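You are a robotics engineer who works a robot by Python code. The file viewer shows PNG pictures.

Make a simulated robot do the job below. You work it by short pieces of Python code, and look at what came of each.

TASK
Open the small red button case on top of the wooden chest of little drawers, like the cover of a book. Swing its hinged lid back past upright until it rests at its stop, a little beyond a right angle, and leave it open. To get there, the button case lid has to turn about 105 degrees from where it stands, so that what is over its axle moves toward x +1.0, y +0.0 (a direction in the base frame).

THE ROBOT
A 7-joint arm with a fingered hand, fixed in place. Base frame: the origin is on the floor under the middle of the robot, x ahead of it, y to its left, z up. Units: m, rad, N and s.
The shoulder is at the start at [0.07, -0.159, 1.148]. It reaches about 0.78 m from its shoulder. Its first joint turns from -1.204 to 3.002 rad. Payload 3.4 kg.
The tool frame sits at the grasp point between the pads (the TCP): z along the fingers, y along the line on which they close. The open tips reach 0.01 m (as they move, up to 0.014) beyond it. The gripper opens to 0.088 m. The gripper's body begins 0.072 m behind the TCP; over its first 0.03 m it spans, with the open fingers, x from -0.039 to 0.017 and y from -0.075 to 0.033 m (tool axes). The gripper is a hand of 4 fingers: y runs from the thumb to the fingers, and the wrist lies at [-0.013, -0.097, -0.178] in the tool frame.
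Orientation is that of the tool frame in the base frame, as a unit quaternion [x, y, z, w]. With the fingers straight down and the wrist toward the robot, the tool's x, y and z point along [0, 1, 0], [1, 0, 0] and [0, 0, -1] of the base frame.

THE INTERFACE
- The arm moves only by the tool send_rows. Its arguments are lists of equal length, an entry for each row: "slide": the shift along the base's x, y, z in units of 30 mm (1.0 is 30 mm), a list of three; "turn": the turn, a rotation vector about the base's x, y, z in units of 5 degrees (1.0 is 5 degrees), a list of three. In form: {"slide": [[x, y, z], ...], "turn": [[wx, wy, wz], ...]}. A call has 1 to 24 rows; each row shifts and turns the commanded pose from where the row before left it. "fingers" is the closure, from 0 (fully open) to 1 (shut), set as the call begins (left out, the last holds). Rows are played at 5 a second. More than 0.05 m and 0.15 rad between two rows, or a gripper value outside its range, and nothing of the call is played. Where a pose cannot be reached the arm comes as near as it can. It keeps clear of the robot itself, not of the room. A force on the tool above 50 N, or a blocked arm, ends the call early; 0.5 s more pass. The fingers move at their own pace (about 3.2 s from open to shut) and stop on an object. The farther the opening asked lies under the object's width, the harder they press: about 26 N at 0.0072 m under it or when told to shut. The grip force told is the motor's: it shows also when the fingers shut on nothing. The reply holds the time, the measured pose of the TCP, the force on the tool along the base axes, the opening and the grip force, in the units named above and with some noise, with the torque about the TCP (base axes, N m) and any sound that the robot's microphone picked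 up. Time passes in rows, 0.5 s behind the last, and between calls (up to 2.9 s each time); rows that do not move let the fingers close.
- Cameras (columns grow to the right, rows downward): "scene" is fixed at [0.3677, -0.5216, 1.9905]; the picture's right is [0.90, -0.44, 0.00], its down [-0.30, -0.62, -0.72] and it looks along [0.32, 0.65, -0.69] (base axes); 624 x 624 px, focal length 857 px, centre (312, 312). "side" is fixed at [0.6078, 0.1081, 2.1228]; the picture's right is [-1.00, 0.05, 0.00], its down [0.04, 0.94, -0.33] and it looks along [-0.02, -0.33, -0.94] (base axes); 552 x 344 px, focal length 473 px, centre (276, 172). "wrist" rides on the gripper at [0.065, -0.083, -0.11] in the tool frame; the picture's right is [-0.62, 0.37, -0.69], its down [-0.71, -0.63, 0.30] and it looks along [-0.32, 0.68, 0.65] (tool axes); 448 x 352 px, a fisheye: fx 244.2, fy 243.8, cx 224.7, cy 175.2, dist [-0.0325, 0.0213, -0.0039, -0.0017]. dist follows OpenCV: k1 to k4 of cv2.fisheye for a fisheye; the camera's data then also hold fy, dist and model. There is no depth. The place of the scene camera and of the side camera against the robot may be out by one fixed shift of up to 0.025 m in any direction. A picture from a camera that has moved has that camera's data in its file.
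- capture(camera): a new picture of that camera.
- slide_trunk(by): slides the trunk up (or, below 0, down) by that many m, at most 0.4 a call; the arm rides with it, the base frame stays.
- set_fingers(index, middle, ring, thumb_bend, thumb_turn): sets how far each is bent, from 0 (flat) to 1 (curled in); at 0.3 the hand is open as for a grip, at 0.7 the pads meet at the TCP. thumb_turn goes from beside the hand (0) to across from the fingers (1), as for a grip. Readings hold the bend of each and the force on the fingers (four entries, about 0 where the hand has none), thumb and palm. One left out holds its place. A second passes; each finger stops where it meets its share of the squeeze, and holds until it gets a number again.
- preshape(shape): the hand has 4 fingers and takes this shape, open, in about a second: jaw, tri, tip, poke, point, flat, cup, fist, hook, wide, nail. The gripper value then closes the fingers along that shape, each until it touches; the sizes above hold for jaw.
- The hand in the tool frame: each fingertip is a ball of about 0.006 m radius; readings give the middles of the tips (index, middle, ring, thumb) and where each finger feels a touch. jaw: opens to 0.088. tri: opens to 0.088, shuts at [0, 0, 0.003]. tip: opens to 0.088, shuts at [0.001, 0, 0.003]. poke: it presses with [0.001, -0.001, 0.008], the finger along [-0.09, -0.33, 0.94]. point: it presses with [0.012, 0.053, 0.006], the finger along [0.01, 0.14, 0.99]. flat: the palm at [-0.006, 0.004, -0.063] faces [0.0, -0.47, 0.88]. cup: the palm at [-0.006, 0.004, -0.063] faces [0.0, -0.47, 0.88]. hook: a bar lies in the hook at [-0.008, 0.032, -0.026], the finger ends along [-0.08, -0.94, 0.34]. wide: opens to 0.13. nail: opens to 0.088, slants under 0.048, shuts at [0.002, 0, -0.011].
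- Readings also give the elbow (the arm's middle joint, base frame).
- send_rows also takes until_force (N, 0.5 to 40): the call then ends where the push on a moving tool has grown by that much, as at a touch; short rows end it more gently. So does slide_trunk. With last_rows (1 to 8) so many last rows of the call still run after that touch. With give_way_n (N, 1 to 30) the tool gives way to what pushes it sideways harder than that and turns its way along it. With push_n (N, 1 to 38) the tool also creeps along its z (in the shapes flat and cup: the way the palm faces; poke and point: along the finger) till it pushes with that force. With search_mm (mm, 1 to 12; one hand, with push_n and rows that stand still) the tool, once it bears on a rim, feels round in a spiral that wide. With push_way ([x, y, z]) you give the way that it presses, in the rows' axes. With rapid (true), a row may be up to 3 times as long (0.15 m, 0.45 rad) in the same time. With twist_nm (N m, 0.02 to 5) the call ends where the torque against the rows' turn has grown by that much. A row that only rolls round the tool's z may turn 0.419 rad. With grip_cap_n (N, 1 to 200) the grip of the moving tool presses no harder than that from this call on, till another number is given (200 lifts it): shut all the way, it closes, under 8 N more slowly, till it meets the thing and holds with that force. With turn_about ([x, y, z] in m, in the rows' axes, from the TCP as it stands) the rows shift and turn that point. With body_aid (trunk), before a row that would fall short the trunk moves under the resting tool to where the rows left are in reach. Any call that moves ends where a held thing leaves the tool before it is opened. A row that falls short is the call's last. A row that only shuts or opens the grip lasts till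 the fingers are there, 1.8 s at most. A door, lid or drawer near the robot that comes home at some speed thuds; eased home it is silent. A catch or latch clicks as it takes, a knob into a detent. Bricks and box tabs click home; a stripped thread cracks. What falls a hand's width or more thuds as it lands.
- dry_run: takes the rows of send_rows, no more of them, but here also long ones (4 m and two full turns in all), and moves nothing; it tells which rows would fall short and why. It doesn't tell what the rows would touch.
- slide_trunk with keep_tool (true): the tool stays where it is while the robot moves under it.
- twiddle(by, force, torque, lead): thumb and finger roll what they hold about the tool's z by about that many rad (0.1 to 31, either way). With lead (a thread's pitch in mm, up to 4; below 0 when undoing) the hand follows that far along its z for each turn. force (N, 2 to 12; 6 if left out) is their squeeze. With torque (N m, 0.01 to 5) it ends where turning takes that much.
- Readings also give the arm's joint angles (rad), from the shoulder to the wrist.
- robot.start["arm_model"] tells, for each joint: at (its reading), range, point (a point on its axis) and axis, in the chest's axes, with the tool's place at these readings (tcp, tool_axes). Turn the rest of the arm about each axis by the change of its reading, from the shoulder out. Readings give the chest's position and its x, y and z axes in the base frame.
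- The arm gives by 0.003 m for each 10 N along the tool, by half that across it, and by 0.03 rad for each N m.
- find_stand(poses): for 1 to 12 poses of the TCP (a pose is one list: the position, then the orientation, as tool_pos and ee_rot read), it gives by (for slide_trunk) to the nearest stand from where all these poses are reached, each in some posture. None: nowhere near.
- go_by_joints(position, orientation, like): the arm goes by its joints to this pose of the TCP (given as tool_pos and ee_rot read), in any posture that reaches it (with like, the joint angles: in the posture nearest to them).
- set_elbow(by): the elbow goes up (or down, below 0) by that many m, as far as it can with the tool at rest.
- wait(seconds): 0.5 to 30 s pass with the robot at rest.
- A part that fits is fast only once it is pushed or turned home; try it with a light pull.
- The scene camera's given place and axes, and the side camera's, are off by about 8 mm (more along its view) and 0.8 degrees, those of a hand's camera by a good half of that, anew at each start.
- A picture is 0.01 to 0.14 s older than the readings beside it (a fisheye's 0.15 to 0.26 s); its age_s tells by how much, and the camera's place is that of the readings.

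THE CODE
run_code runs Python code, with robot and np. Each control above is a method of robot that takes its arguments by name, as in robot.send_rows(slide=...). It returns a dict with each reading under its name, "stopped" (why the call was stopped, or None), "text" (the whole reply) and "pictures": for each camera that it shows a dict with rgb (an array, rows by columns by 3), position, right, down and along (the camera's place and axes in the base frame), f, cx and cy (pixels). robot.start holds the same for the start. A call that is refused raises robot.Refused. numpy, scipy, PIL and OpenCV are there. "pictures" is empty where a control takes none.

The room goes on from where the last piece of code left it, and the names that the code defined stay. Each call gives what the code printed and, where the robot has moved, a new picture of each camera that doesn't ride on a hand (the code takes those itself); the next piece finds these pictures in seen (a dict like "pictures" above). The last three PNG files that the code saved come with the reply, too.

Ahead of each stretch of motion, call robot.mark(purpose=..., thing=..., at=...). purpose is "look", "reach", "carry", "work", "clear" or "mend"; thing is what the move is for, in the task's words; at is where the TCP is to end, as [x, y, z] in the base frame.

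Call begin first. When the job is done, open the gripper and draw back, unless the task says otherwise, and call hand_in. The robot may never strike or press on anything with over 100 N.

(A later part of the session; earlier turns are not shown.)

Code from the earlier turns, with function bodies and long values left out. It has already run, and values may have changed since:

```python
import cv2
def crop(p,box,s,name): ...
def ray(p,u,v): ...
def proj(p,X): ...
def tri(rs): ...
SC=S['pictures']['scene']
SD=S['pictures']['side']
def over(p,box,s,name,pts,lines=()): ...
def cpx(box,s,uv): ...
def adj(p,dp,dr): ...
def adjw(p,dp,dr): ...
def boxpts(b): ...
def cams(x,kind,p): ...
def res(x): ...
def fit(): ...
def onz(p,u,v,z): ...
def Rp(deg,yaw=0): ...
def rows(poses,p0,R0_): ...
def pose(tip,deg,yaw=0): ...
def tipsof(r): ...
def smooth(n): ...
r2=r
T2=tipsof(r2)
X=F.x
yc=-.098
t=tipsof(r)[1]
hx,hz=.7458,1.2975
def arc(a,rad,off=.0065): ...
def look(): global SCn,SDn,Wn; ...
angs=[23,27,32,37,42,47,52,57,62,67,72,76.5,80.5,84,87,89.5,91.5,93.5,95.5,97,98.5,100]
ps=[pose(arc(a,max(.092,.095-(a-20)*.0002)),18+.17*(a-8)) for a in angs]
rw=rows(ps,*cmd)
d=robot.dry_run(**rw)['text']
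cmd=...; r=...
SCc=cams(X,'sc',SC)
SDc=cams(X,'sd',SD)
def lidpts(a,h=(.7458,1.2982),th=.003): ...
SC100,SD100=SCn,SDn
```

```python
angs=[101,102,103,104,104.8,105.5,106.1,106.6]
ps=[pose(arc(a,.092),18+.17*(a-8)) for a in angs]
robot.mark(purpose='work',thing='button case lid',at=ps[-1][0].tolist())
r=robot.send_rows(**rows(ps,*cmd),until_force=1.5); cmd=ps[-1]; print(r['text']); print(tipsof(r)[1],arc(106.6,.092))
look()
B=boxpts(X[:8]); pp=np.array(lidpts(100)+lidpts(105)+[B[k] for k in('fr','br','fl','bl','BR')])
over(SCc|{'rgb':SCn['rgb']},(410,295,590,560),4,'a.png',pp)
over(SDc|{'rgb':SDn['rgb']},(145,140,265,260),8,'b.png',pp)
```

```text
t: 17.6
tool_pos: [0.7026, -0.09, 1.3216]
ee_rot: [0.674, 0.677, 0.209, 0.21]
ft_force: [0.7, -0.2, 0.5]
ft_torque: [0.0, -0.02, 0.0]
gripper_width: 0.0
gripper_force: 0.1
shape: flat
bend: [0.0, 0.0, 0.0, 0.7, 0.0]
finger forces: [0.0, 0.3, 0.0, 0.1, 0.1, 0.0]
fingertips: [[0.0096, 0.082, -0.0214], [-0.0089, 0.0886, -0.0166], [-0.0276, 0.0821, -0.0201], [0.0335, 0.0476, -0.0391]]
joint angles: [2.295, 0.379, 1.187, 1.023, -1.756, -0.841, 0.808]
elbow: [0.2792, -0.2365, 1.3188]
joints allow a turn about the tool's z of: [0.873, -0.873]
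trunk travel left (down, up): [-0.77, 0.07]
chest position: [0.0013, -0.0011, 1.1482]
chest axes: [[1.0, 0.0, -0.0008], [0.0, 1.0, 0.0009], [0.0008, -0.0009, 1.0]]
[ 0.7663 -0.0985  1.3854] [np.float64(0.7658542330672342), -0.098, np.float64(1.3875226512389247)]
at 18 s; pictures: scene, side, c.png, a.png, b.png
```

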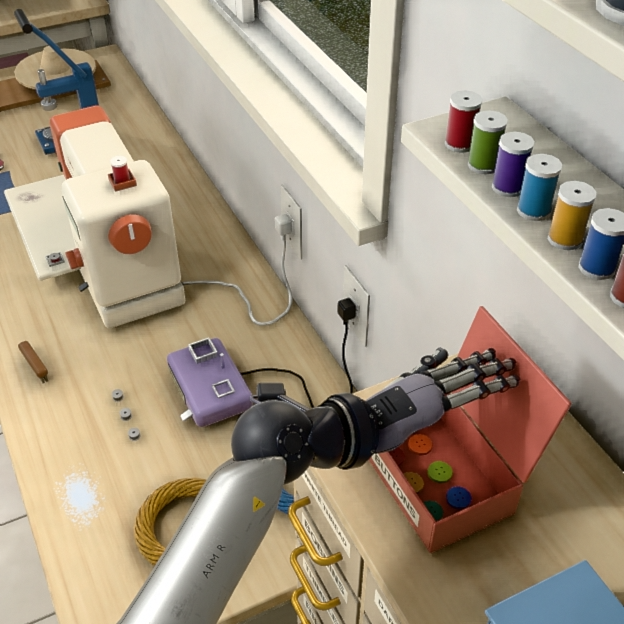

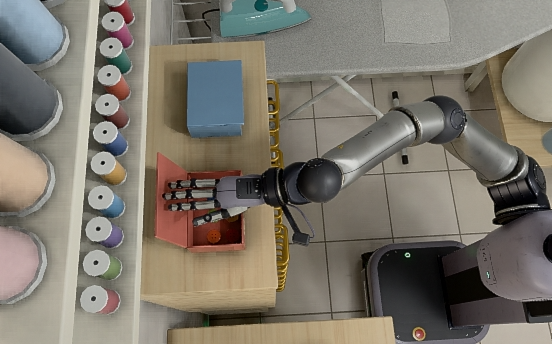

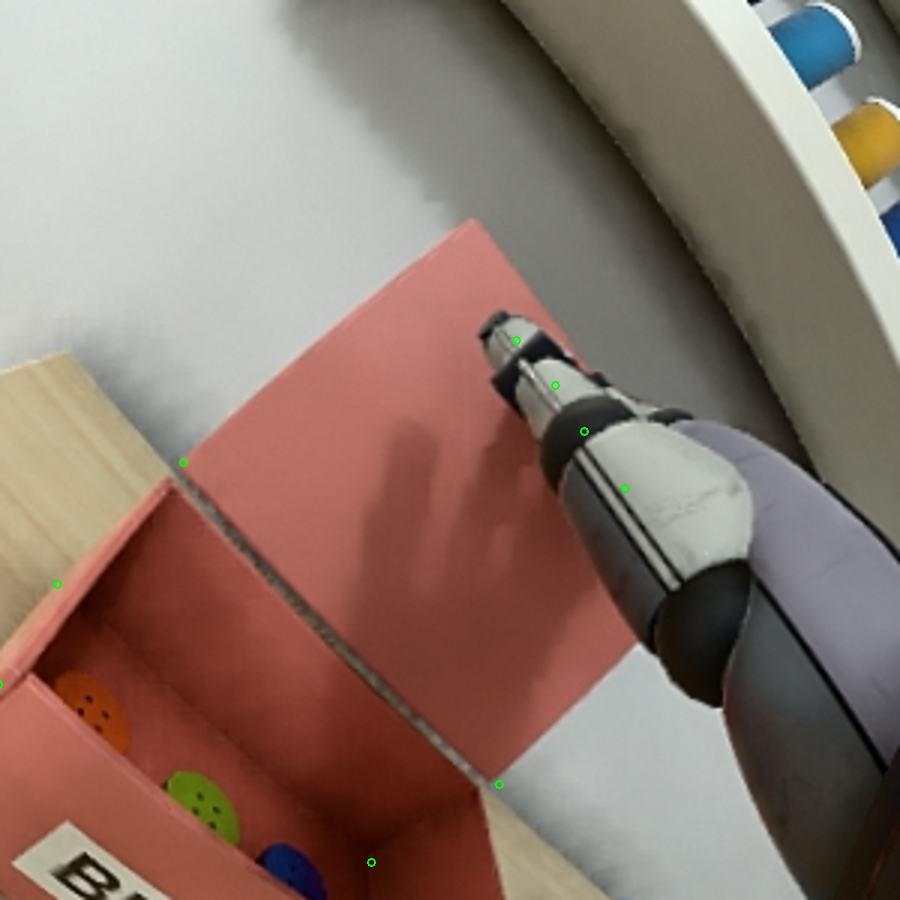

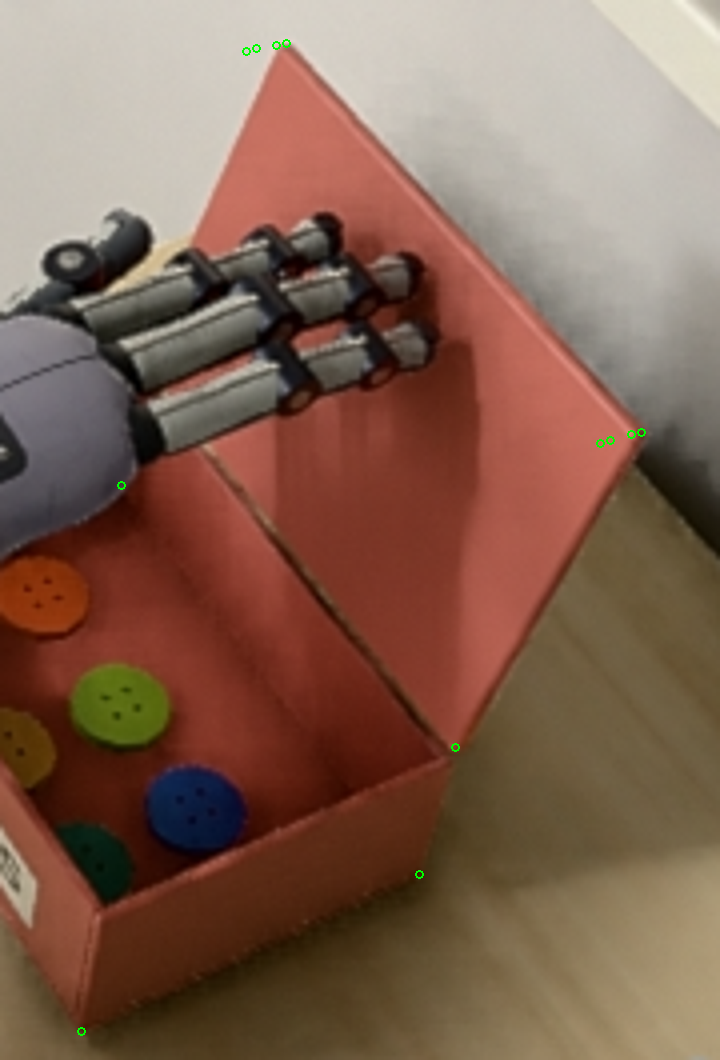

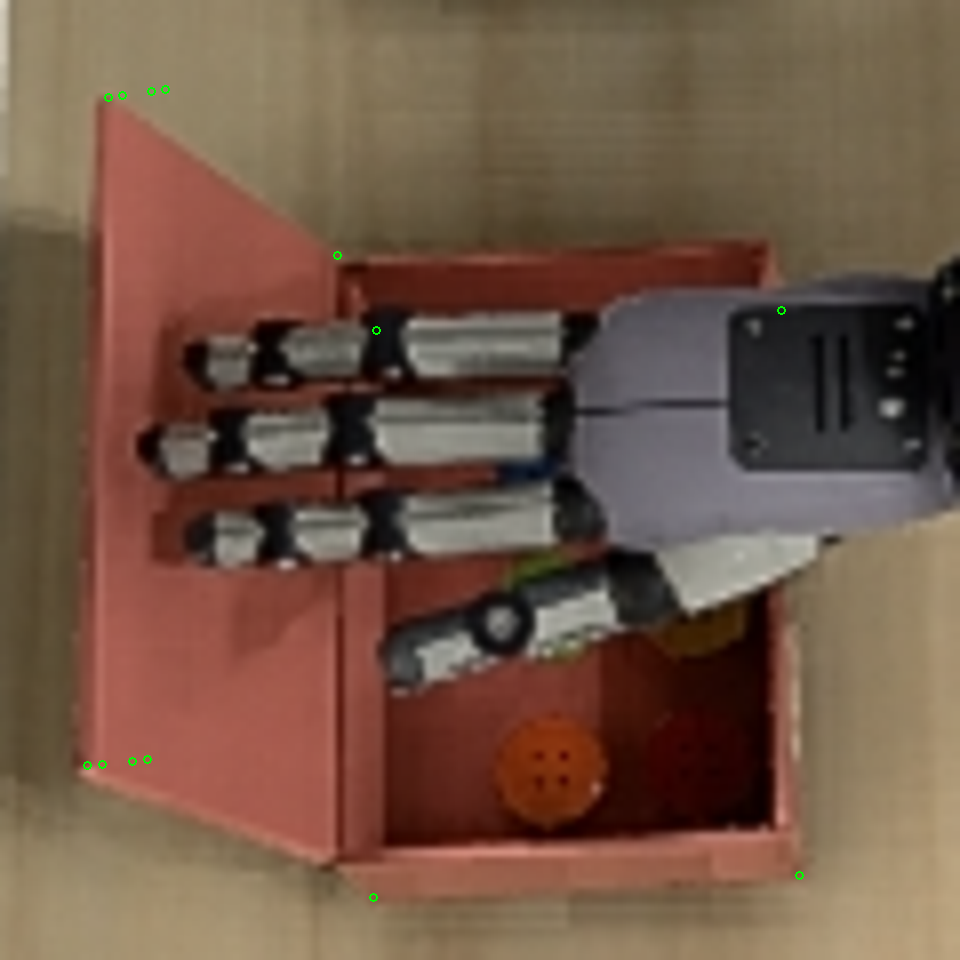

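```python
def shift(a,b,box):
    f=lambda p:cv2.cvtColor(np.asarray(p['rgb']).astype(np.uint8),cv2.COLOR_RGB2GRAY)[box[1]:box[3],box[0]:box[2]].astype(np.float32)
    M=np.eye(2,3,dtype=np.float32)
    cc,M=cv2.findTransformECC(f(a),f(b),M,cv2.MOTION_TRANSLATION,(3,200,1e-6),None,3); return M[:,2].round(2),round(cc,3)
for i in range(3):
    s=robot.capture(camera='scene')['pictures']['scene']; d=robot.capture(camera='side')['pictures']['side']
    print('label',shift(SC100,s,(385,480,425,530)),'corner',shift(SC100,s,(420,505,460,555)),'blue btn',shift(SC100,s,(425,455,475,510)),'ref',shift(SC100,s,(290,520,350,600)),'side',shift(SD100,d,(200,226,250,256)))
```

```text
label (array([0.01, 0.  ], dtype=float32), 0.999) corner (array([-0.03, -0.06], dtype=float32), 0.998) blue btn (array([ 0.22, -0.15], dtype=float32), 0.99) ref (array([0., 0.], dtype=float32), 1.0) side (array([ 0.04, -0.  ], dtype=float32), 0.999)
label (array([0.02, 0.01], dtype=float32), 0.999) corner (array([-0.01, -0.03], dtype=float32), 0.998) blue btn (array([ 0.23, -0.15], dtype=float32), 0.99) ref (array([-0., -0.], dtype=float32), 1.0) side (array([0.04, 0.02], dtype=float32), 0.999)
label (array([0.02, 0.01], dtype=float32), 0.999) corner (array([-0.04, -0.06], dtype=float32), 0.998) blue btn (array([ 0.22, -0.17], dtype=float32), 0.99) ref (array([0.  , 0.01], dtype=float32), 1.0) side (array([0.05, 0.  ], dtype=float32), 0.999)
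at 18 s; pictures: none, as the robot has not moved
```

```python
SC105,SD105=SCn,SDn
angs=[107.1,107.6,108.1,108.5,108.5,108.5]
ps=[pose(arc(a,.092),18+.17*(a-8)) for a in angs]
robot.mark(purpose='work',thing='button case lid',at=ps[-1][0].tolist())
r=robot.send_rows(**rows(ps,*cmd),until_force=1.2); cmd=ps[-1]; print(r['text']); print(tipsof(r)[1],arc(108.5,.092))
look()
s,d=SCn,SDn
print('label',shift(SC105,s,(385,480,425,530)),'corner',shift(SC105,s,(420,505,460,555)),'lid',shift(SC105,s,(465,295,505,335)),'side',shift(SD105,d,(200,226,250,256)))
over(SCc|{'rgb':SCn['rgb']},(410,295,590,560),4,'a.png',pp)
over(SDc|{'rgb':SDn['rgb']},(145,140,265,260),8,'b.png',pp)
```

```text
t: 19.4
tool_pos: [0.7052, -0.0894, 1.3205]
ee_rot: [0.675, 0.674, 0.214, 0.214]
ft_force: [-0.3, -0.2, -0.2]
mean force: [-0.25, -0.16, -0.04]
ft_torque: [0.0, -0.01, 0.0]
gripper_width: 0.0
gripper_force: 0.0
shape: flat
bend: [0.0, 0.0, 0.0, 0.7, 0.0]
finger forces: [0.0, 0.3, 0.0, 0.0, 0.1, 0.1]
fingertips: [[0.0096, 0.082, -0.0214], [-0.0081, 0.0908, -0.0176], [-0.0276, 0.0821, -0.0201], [0.0335, 0.0476, -0.0391]]
joint angles: [2.29, 0.375, 1.182, 1.018, -1.766, -0.824, 0.822]
elbow: [0.2782, -0.2369, 1.319]
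joints allow a turn about the tool's z of: [0.873, -0.873]
trunk travel left (down, up): [-0.77, 0.07]
chest position: [0.0014, -0.0011, 1.1482]
chest axes: [[1.0, 0.0, -0.0009], [0.0, 1.0, 0.0009], [0.0009, -0.0009, 1.0]]
[ 0.7692 -0.0976  1.3872] [np.float64(0.7688279246304283), -0.098, np.float64(1.3868082565456035)]
label (array([ 2.58, -1.69], dtype=float32), 0.988) corner (array([ 2.37, -1.22], dtype=float32), 0.981) lid (array([ 3.21, -1.02], dtype=float32), 0.982) side (array([-1.92,  0.21], dtype=float32), 0.988)
at 19 s; pictures: scene, side, c.png, a.png, b.png
```

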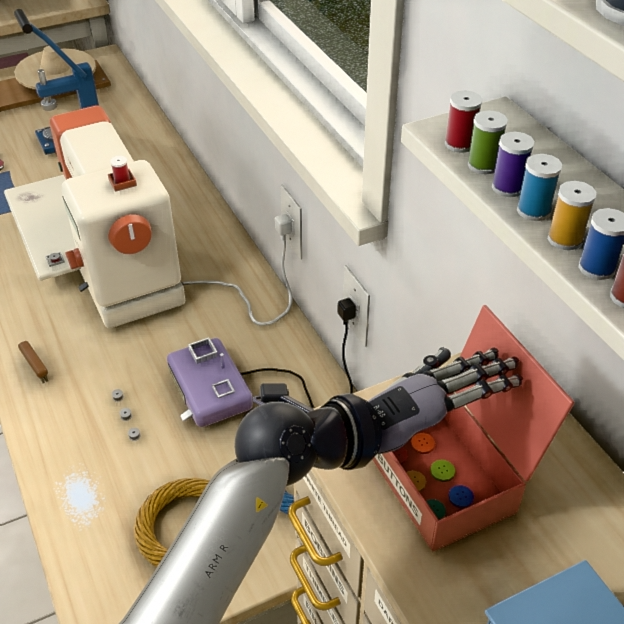

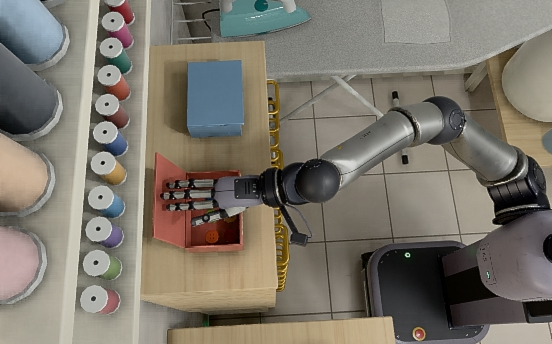

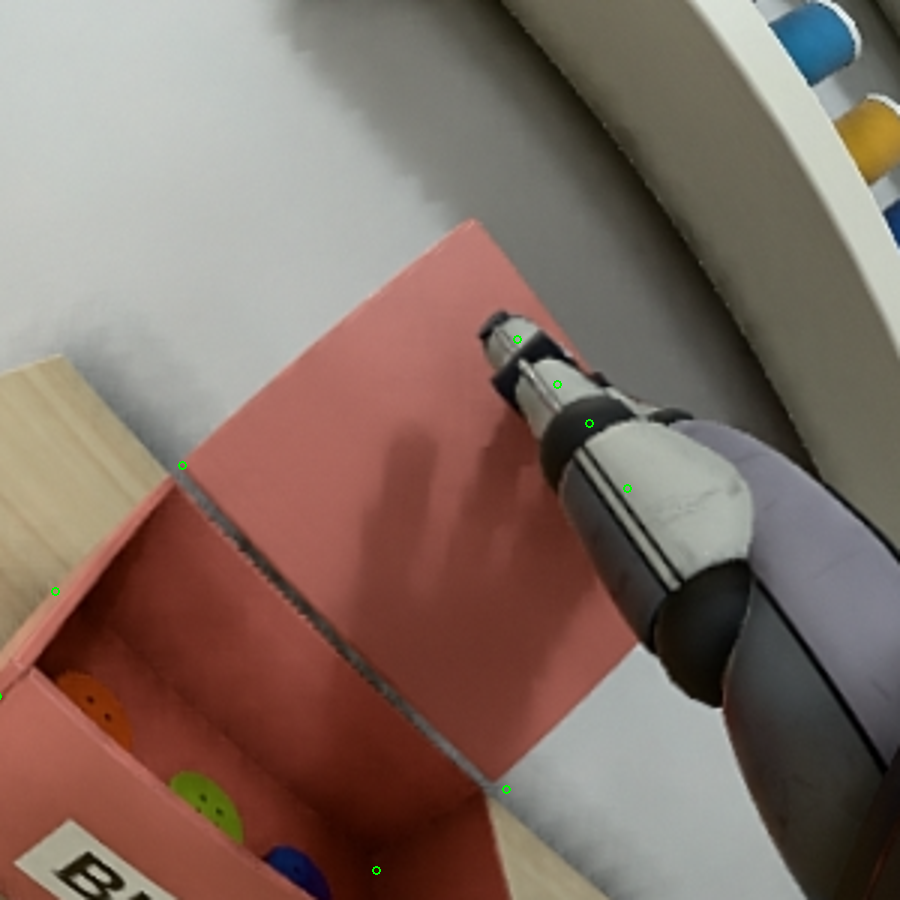

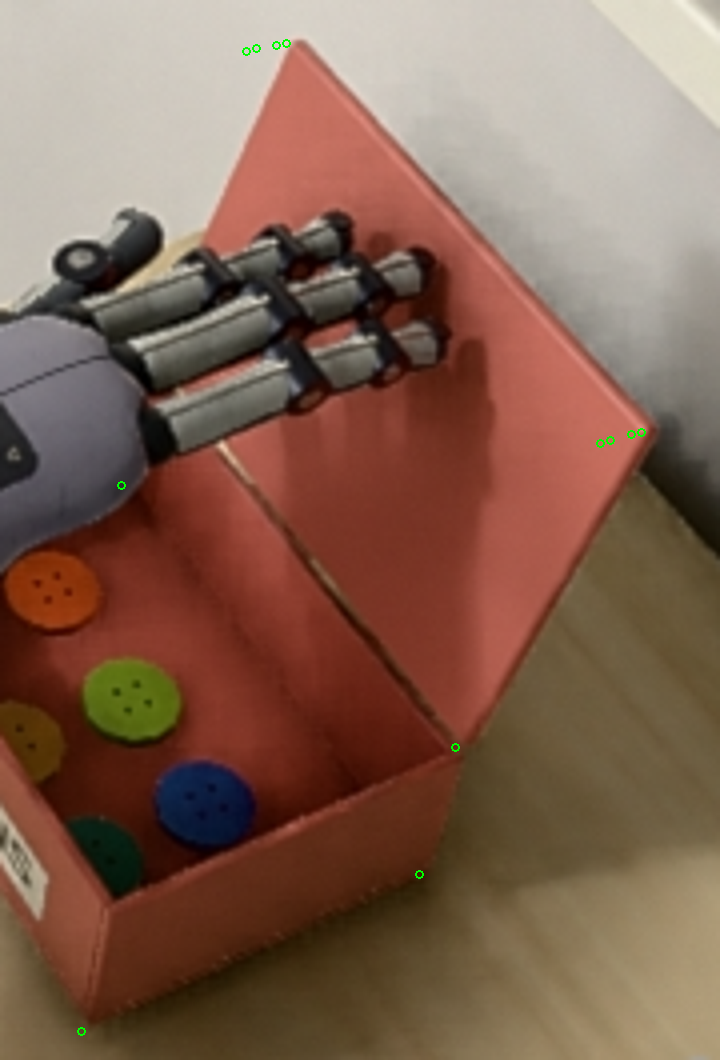

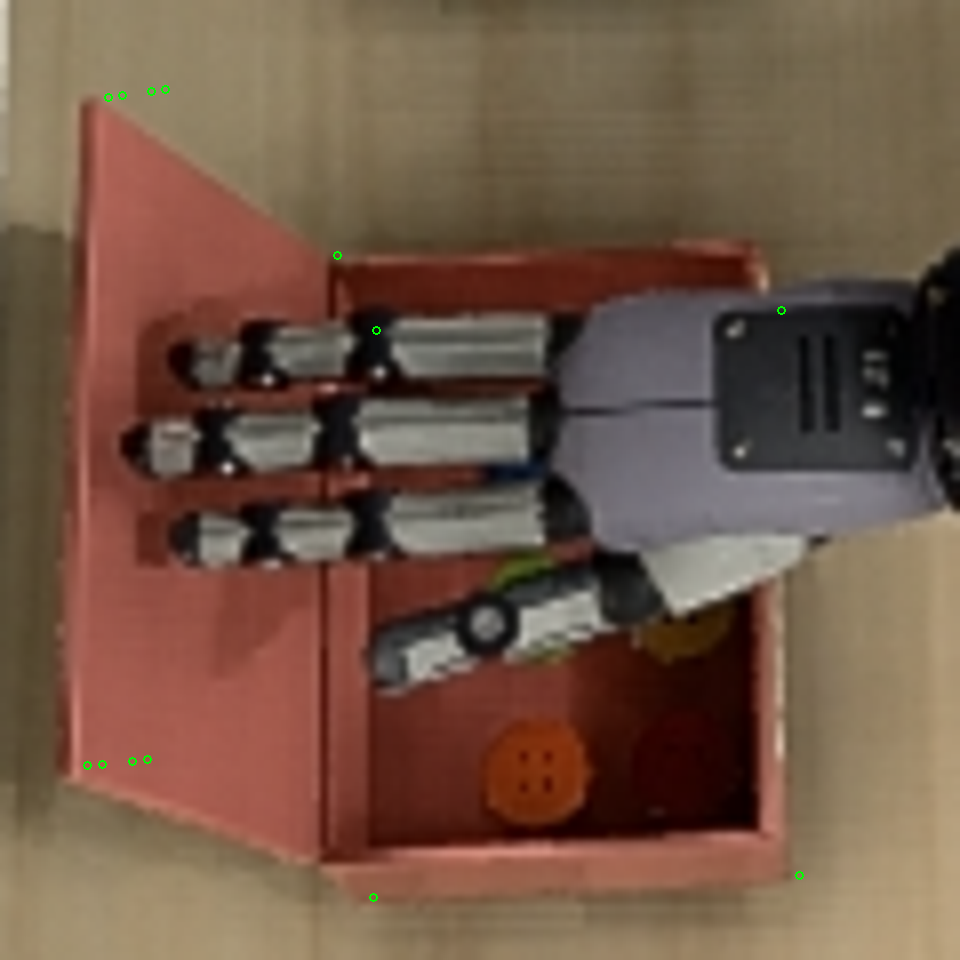

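```python
t0=np.array(arc(108.5,.092)); t1=np.array([.57,-.105,1.43]); p0=18+.17*100.5
ps=[pose(t0+(t1-t0)*s,p0+(25-p0)*s) for s in smooth(11)]
robot.mark(purpose='clear',thing='button case lid',at=ps[-1][0].tolist())
SCs=SCn
r=robot.send_rows(**rows(ps,*cmd),fingers=0); cmd=ps[-1]; print(r['text'])
look()
print('corner',shift(SCs,SCn,(420,505,460,555)),'lid',shift(SCs,SCn,(465,295,505,335)))
pp=np.array(lidpts(105)+[B[k] for k in('fr','br','fl','bl','BR')])+[.003,0,0]
over(SCc|{'rgb':SCn['rgb']},(345,295,590,560),4,'a.png',pp)
over(SDc|{'rgb':SDn['rgb']},(145,140,265,260),8,'b.png',pp)
```

```text
t: 22.1
tool_pos: [0.4976, -0.0961, 1.3781]
ee_rot: [0.69, 0.69, 0.155, 0.152]
ft_force: [0.6, -0.3, -0.4]
ft_torque: [0.01, -0.01, -0.01]
gripper_width: 0.0
gripper_force: 0.1
shape: flat
bend: [0.0, 0.0, 0.0, 0.7, 0.0]
finger forces: [0.0, 0.1, 0.0, 0.1, 0.0, 0.0]
fingertips: [[0.0096, 0.082, -0.0214], [-0.0087, 0.089, -0.0163], [-0.0276, 0.0821, -0.0201], [0.0335, 0.0476, -0.0391]]
joint angles: [2.704, 0.681, 1.288, 1.593, -1.538, -1.316, 0.904]
elbow: [0.1768, -0.3114, 1.3562]
joints allow a turn about the tool's z of: [1.745, -1.92]
trunk travel left (down, up): [-0.77, 0.07]
chest position: [0.0006, -0.0014, 1.1478]
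chest axes: [[1.0, 0.0, -0.0002], [0.0, 1.0, 0.0012], [0.0002, -0.0012, 1.0]]
corner (array([ 0.3 , -0.48], dtype=float32), 0.973) lid (array([ 0.01, -0.04], dtype=float32), 0.999)
at 22 s; pictures: scene, side, c.png, a.png, b.png
```

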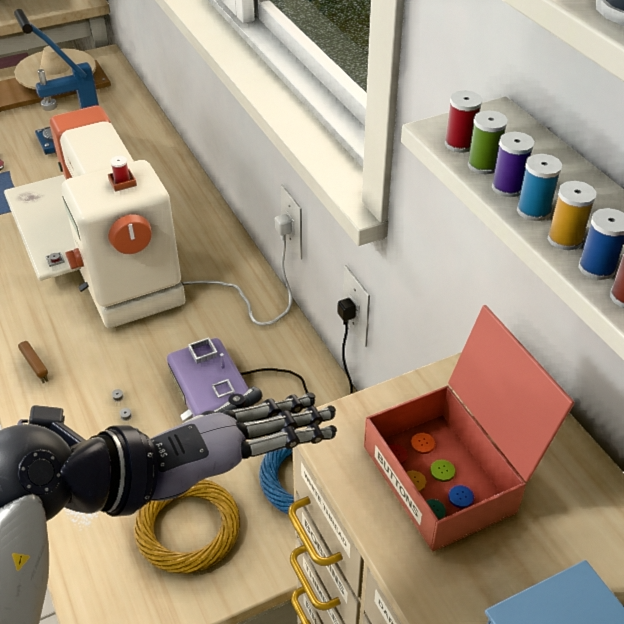

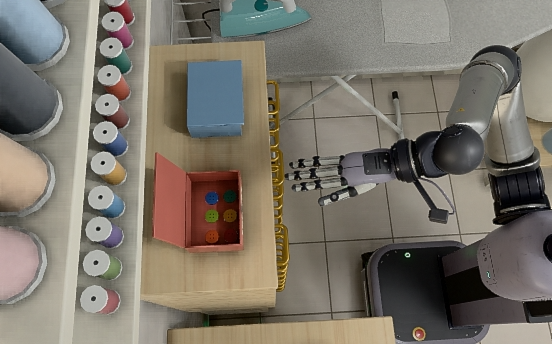

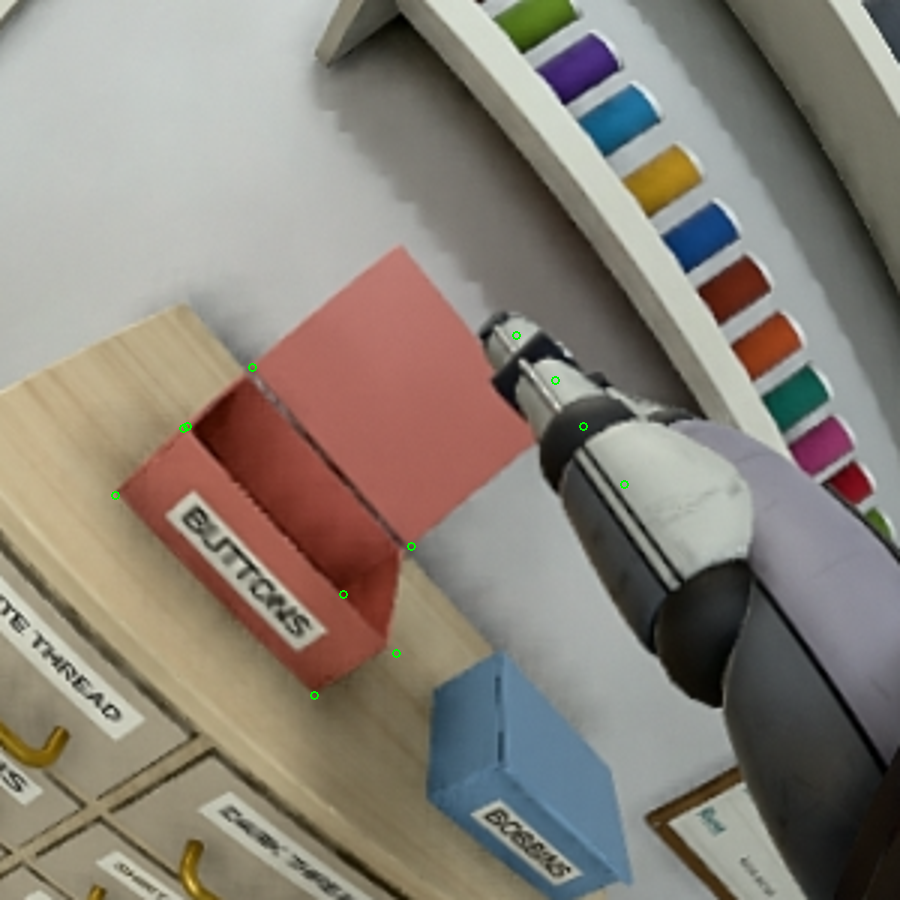

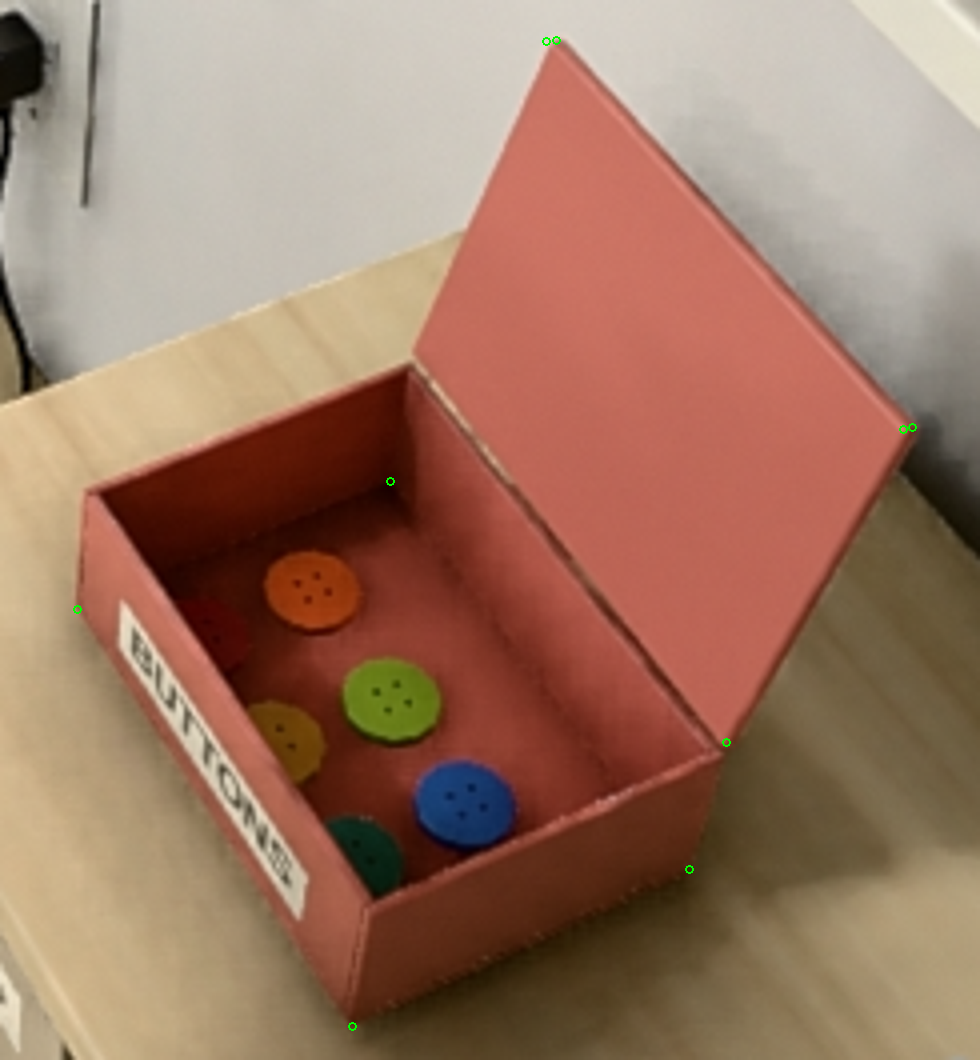

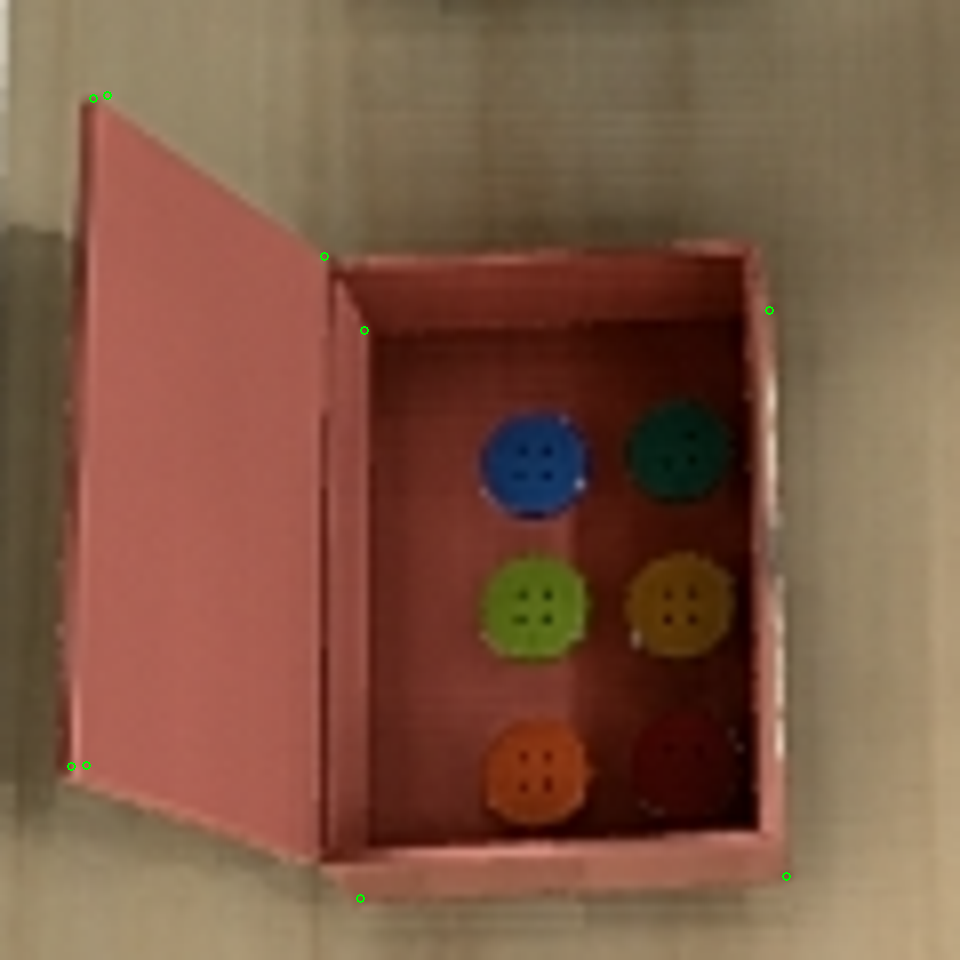

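Request:
hand_in()

```text
Handed in.
```

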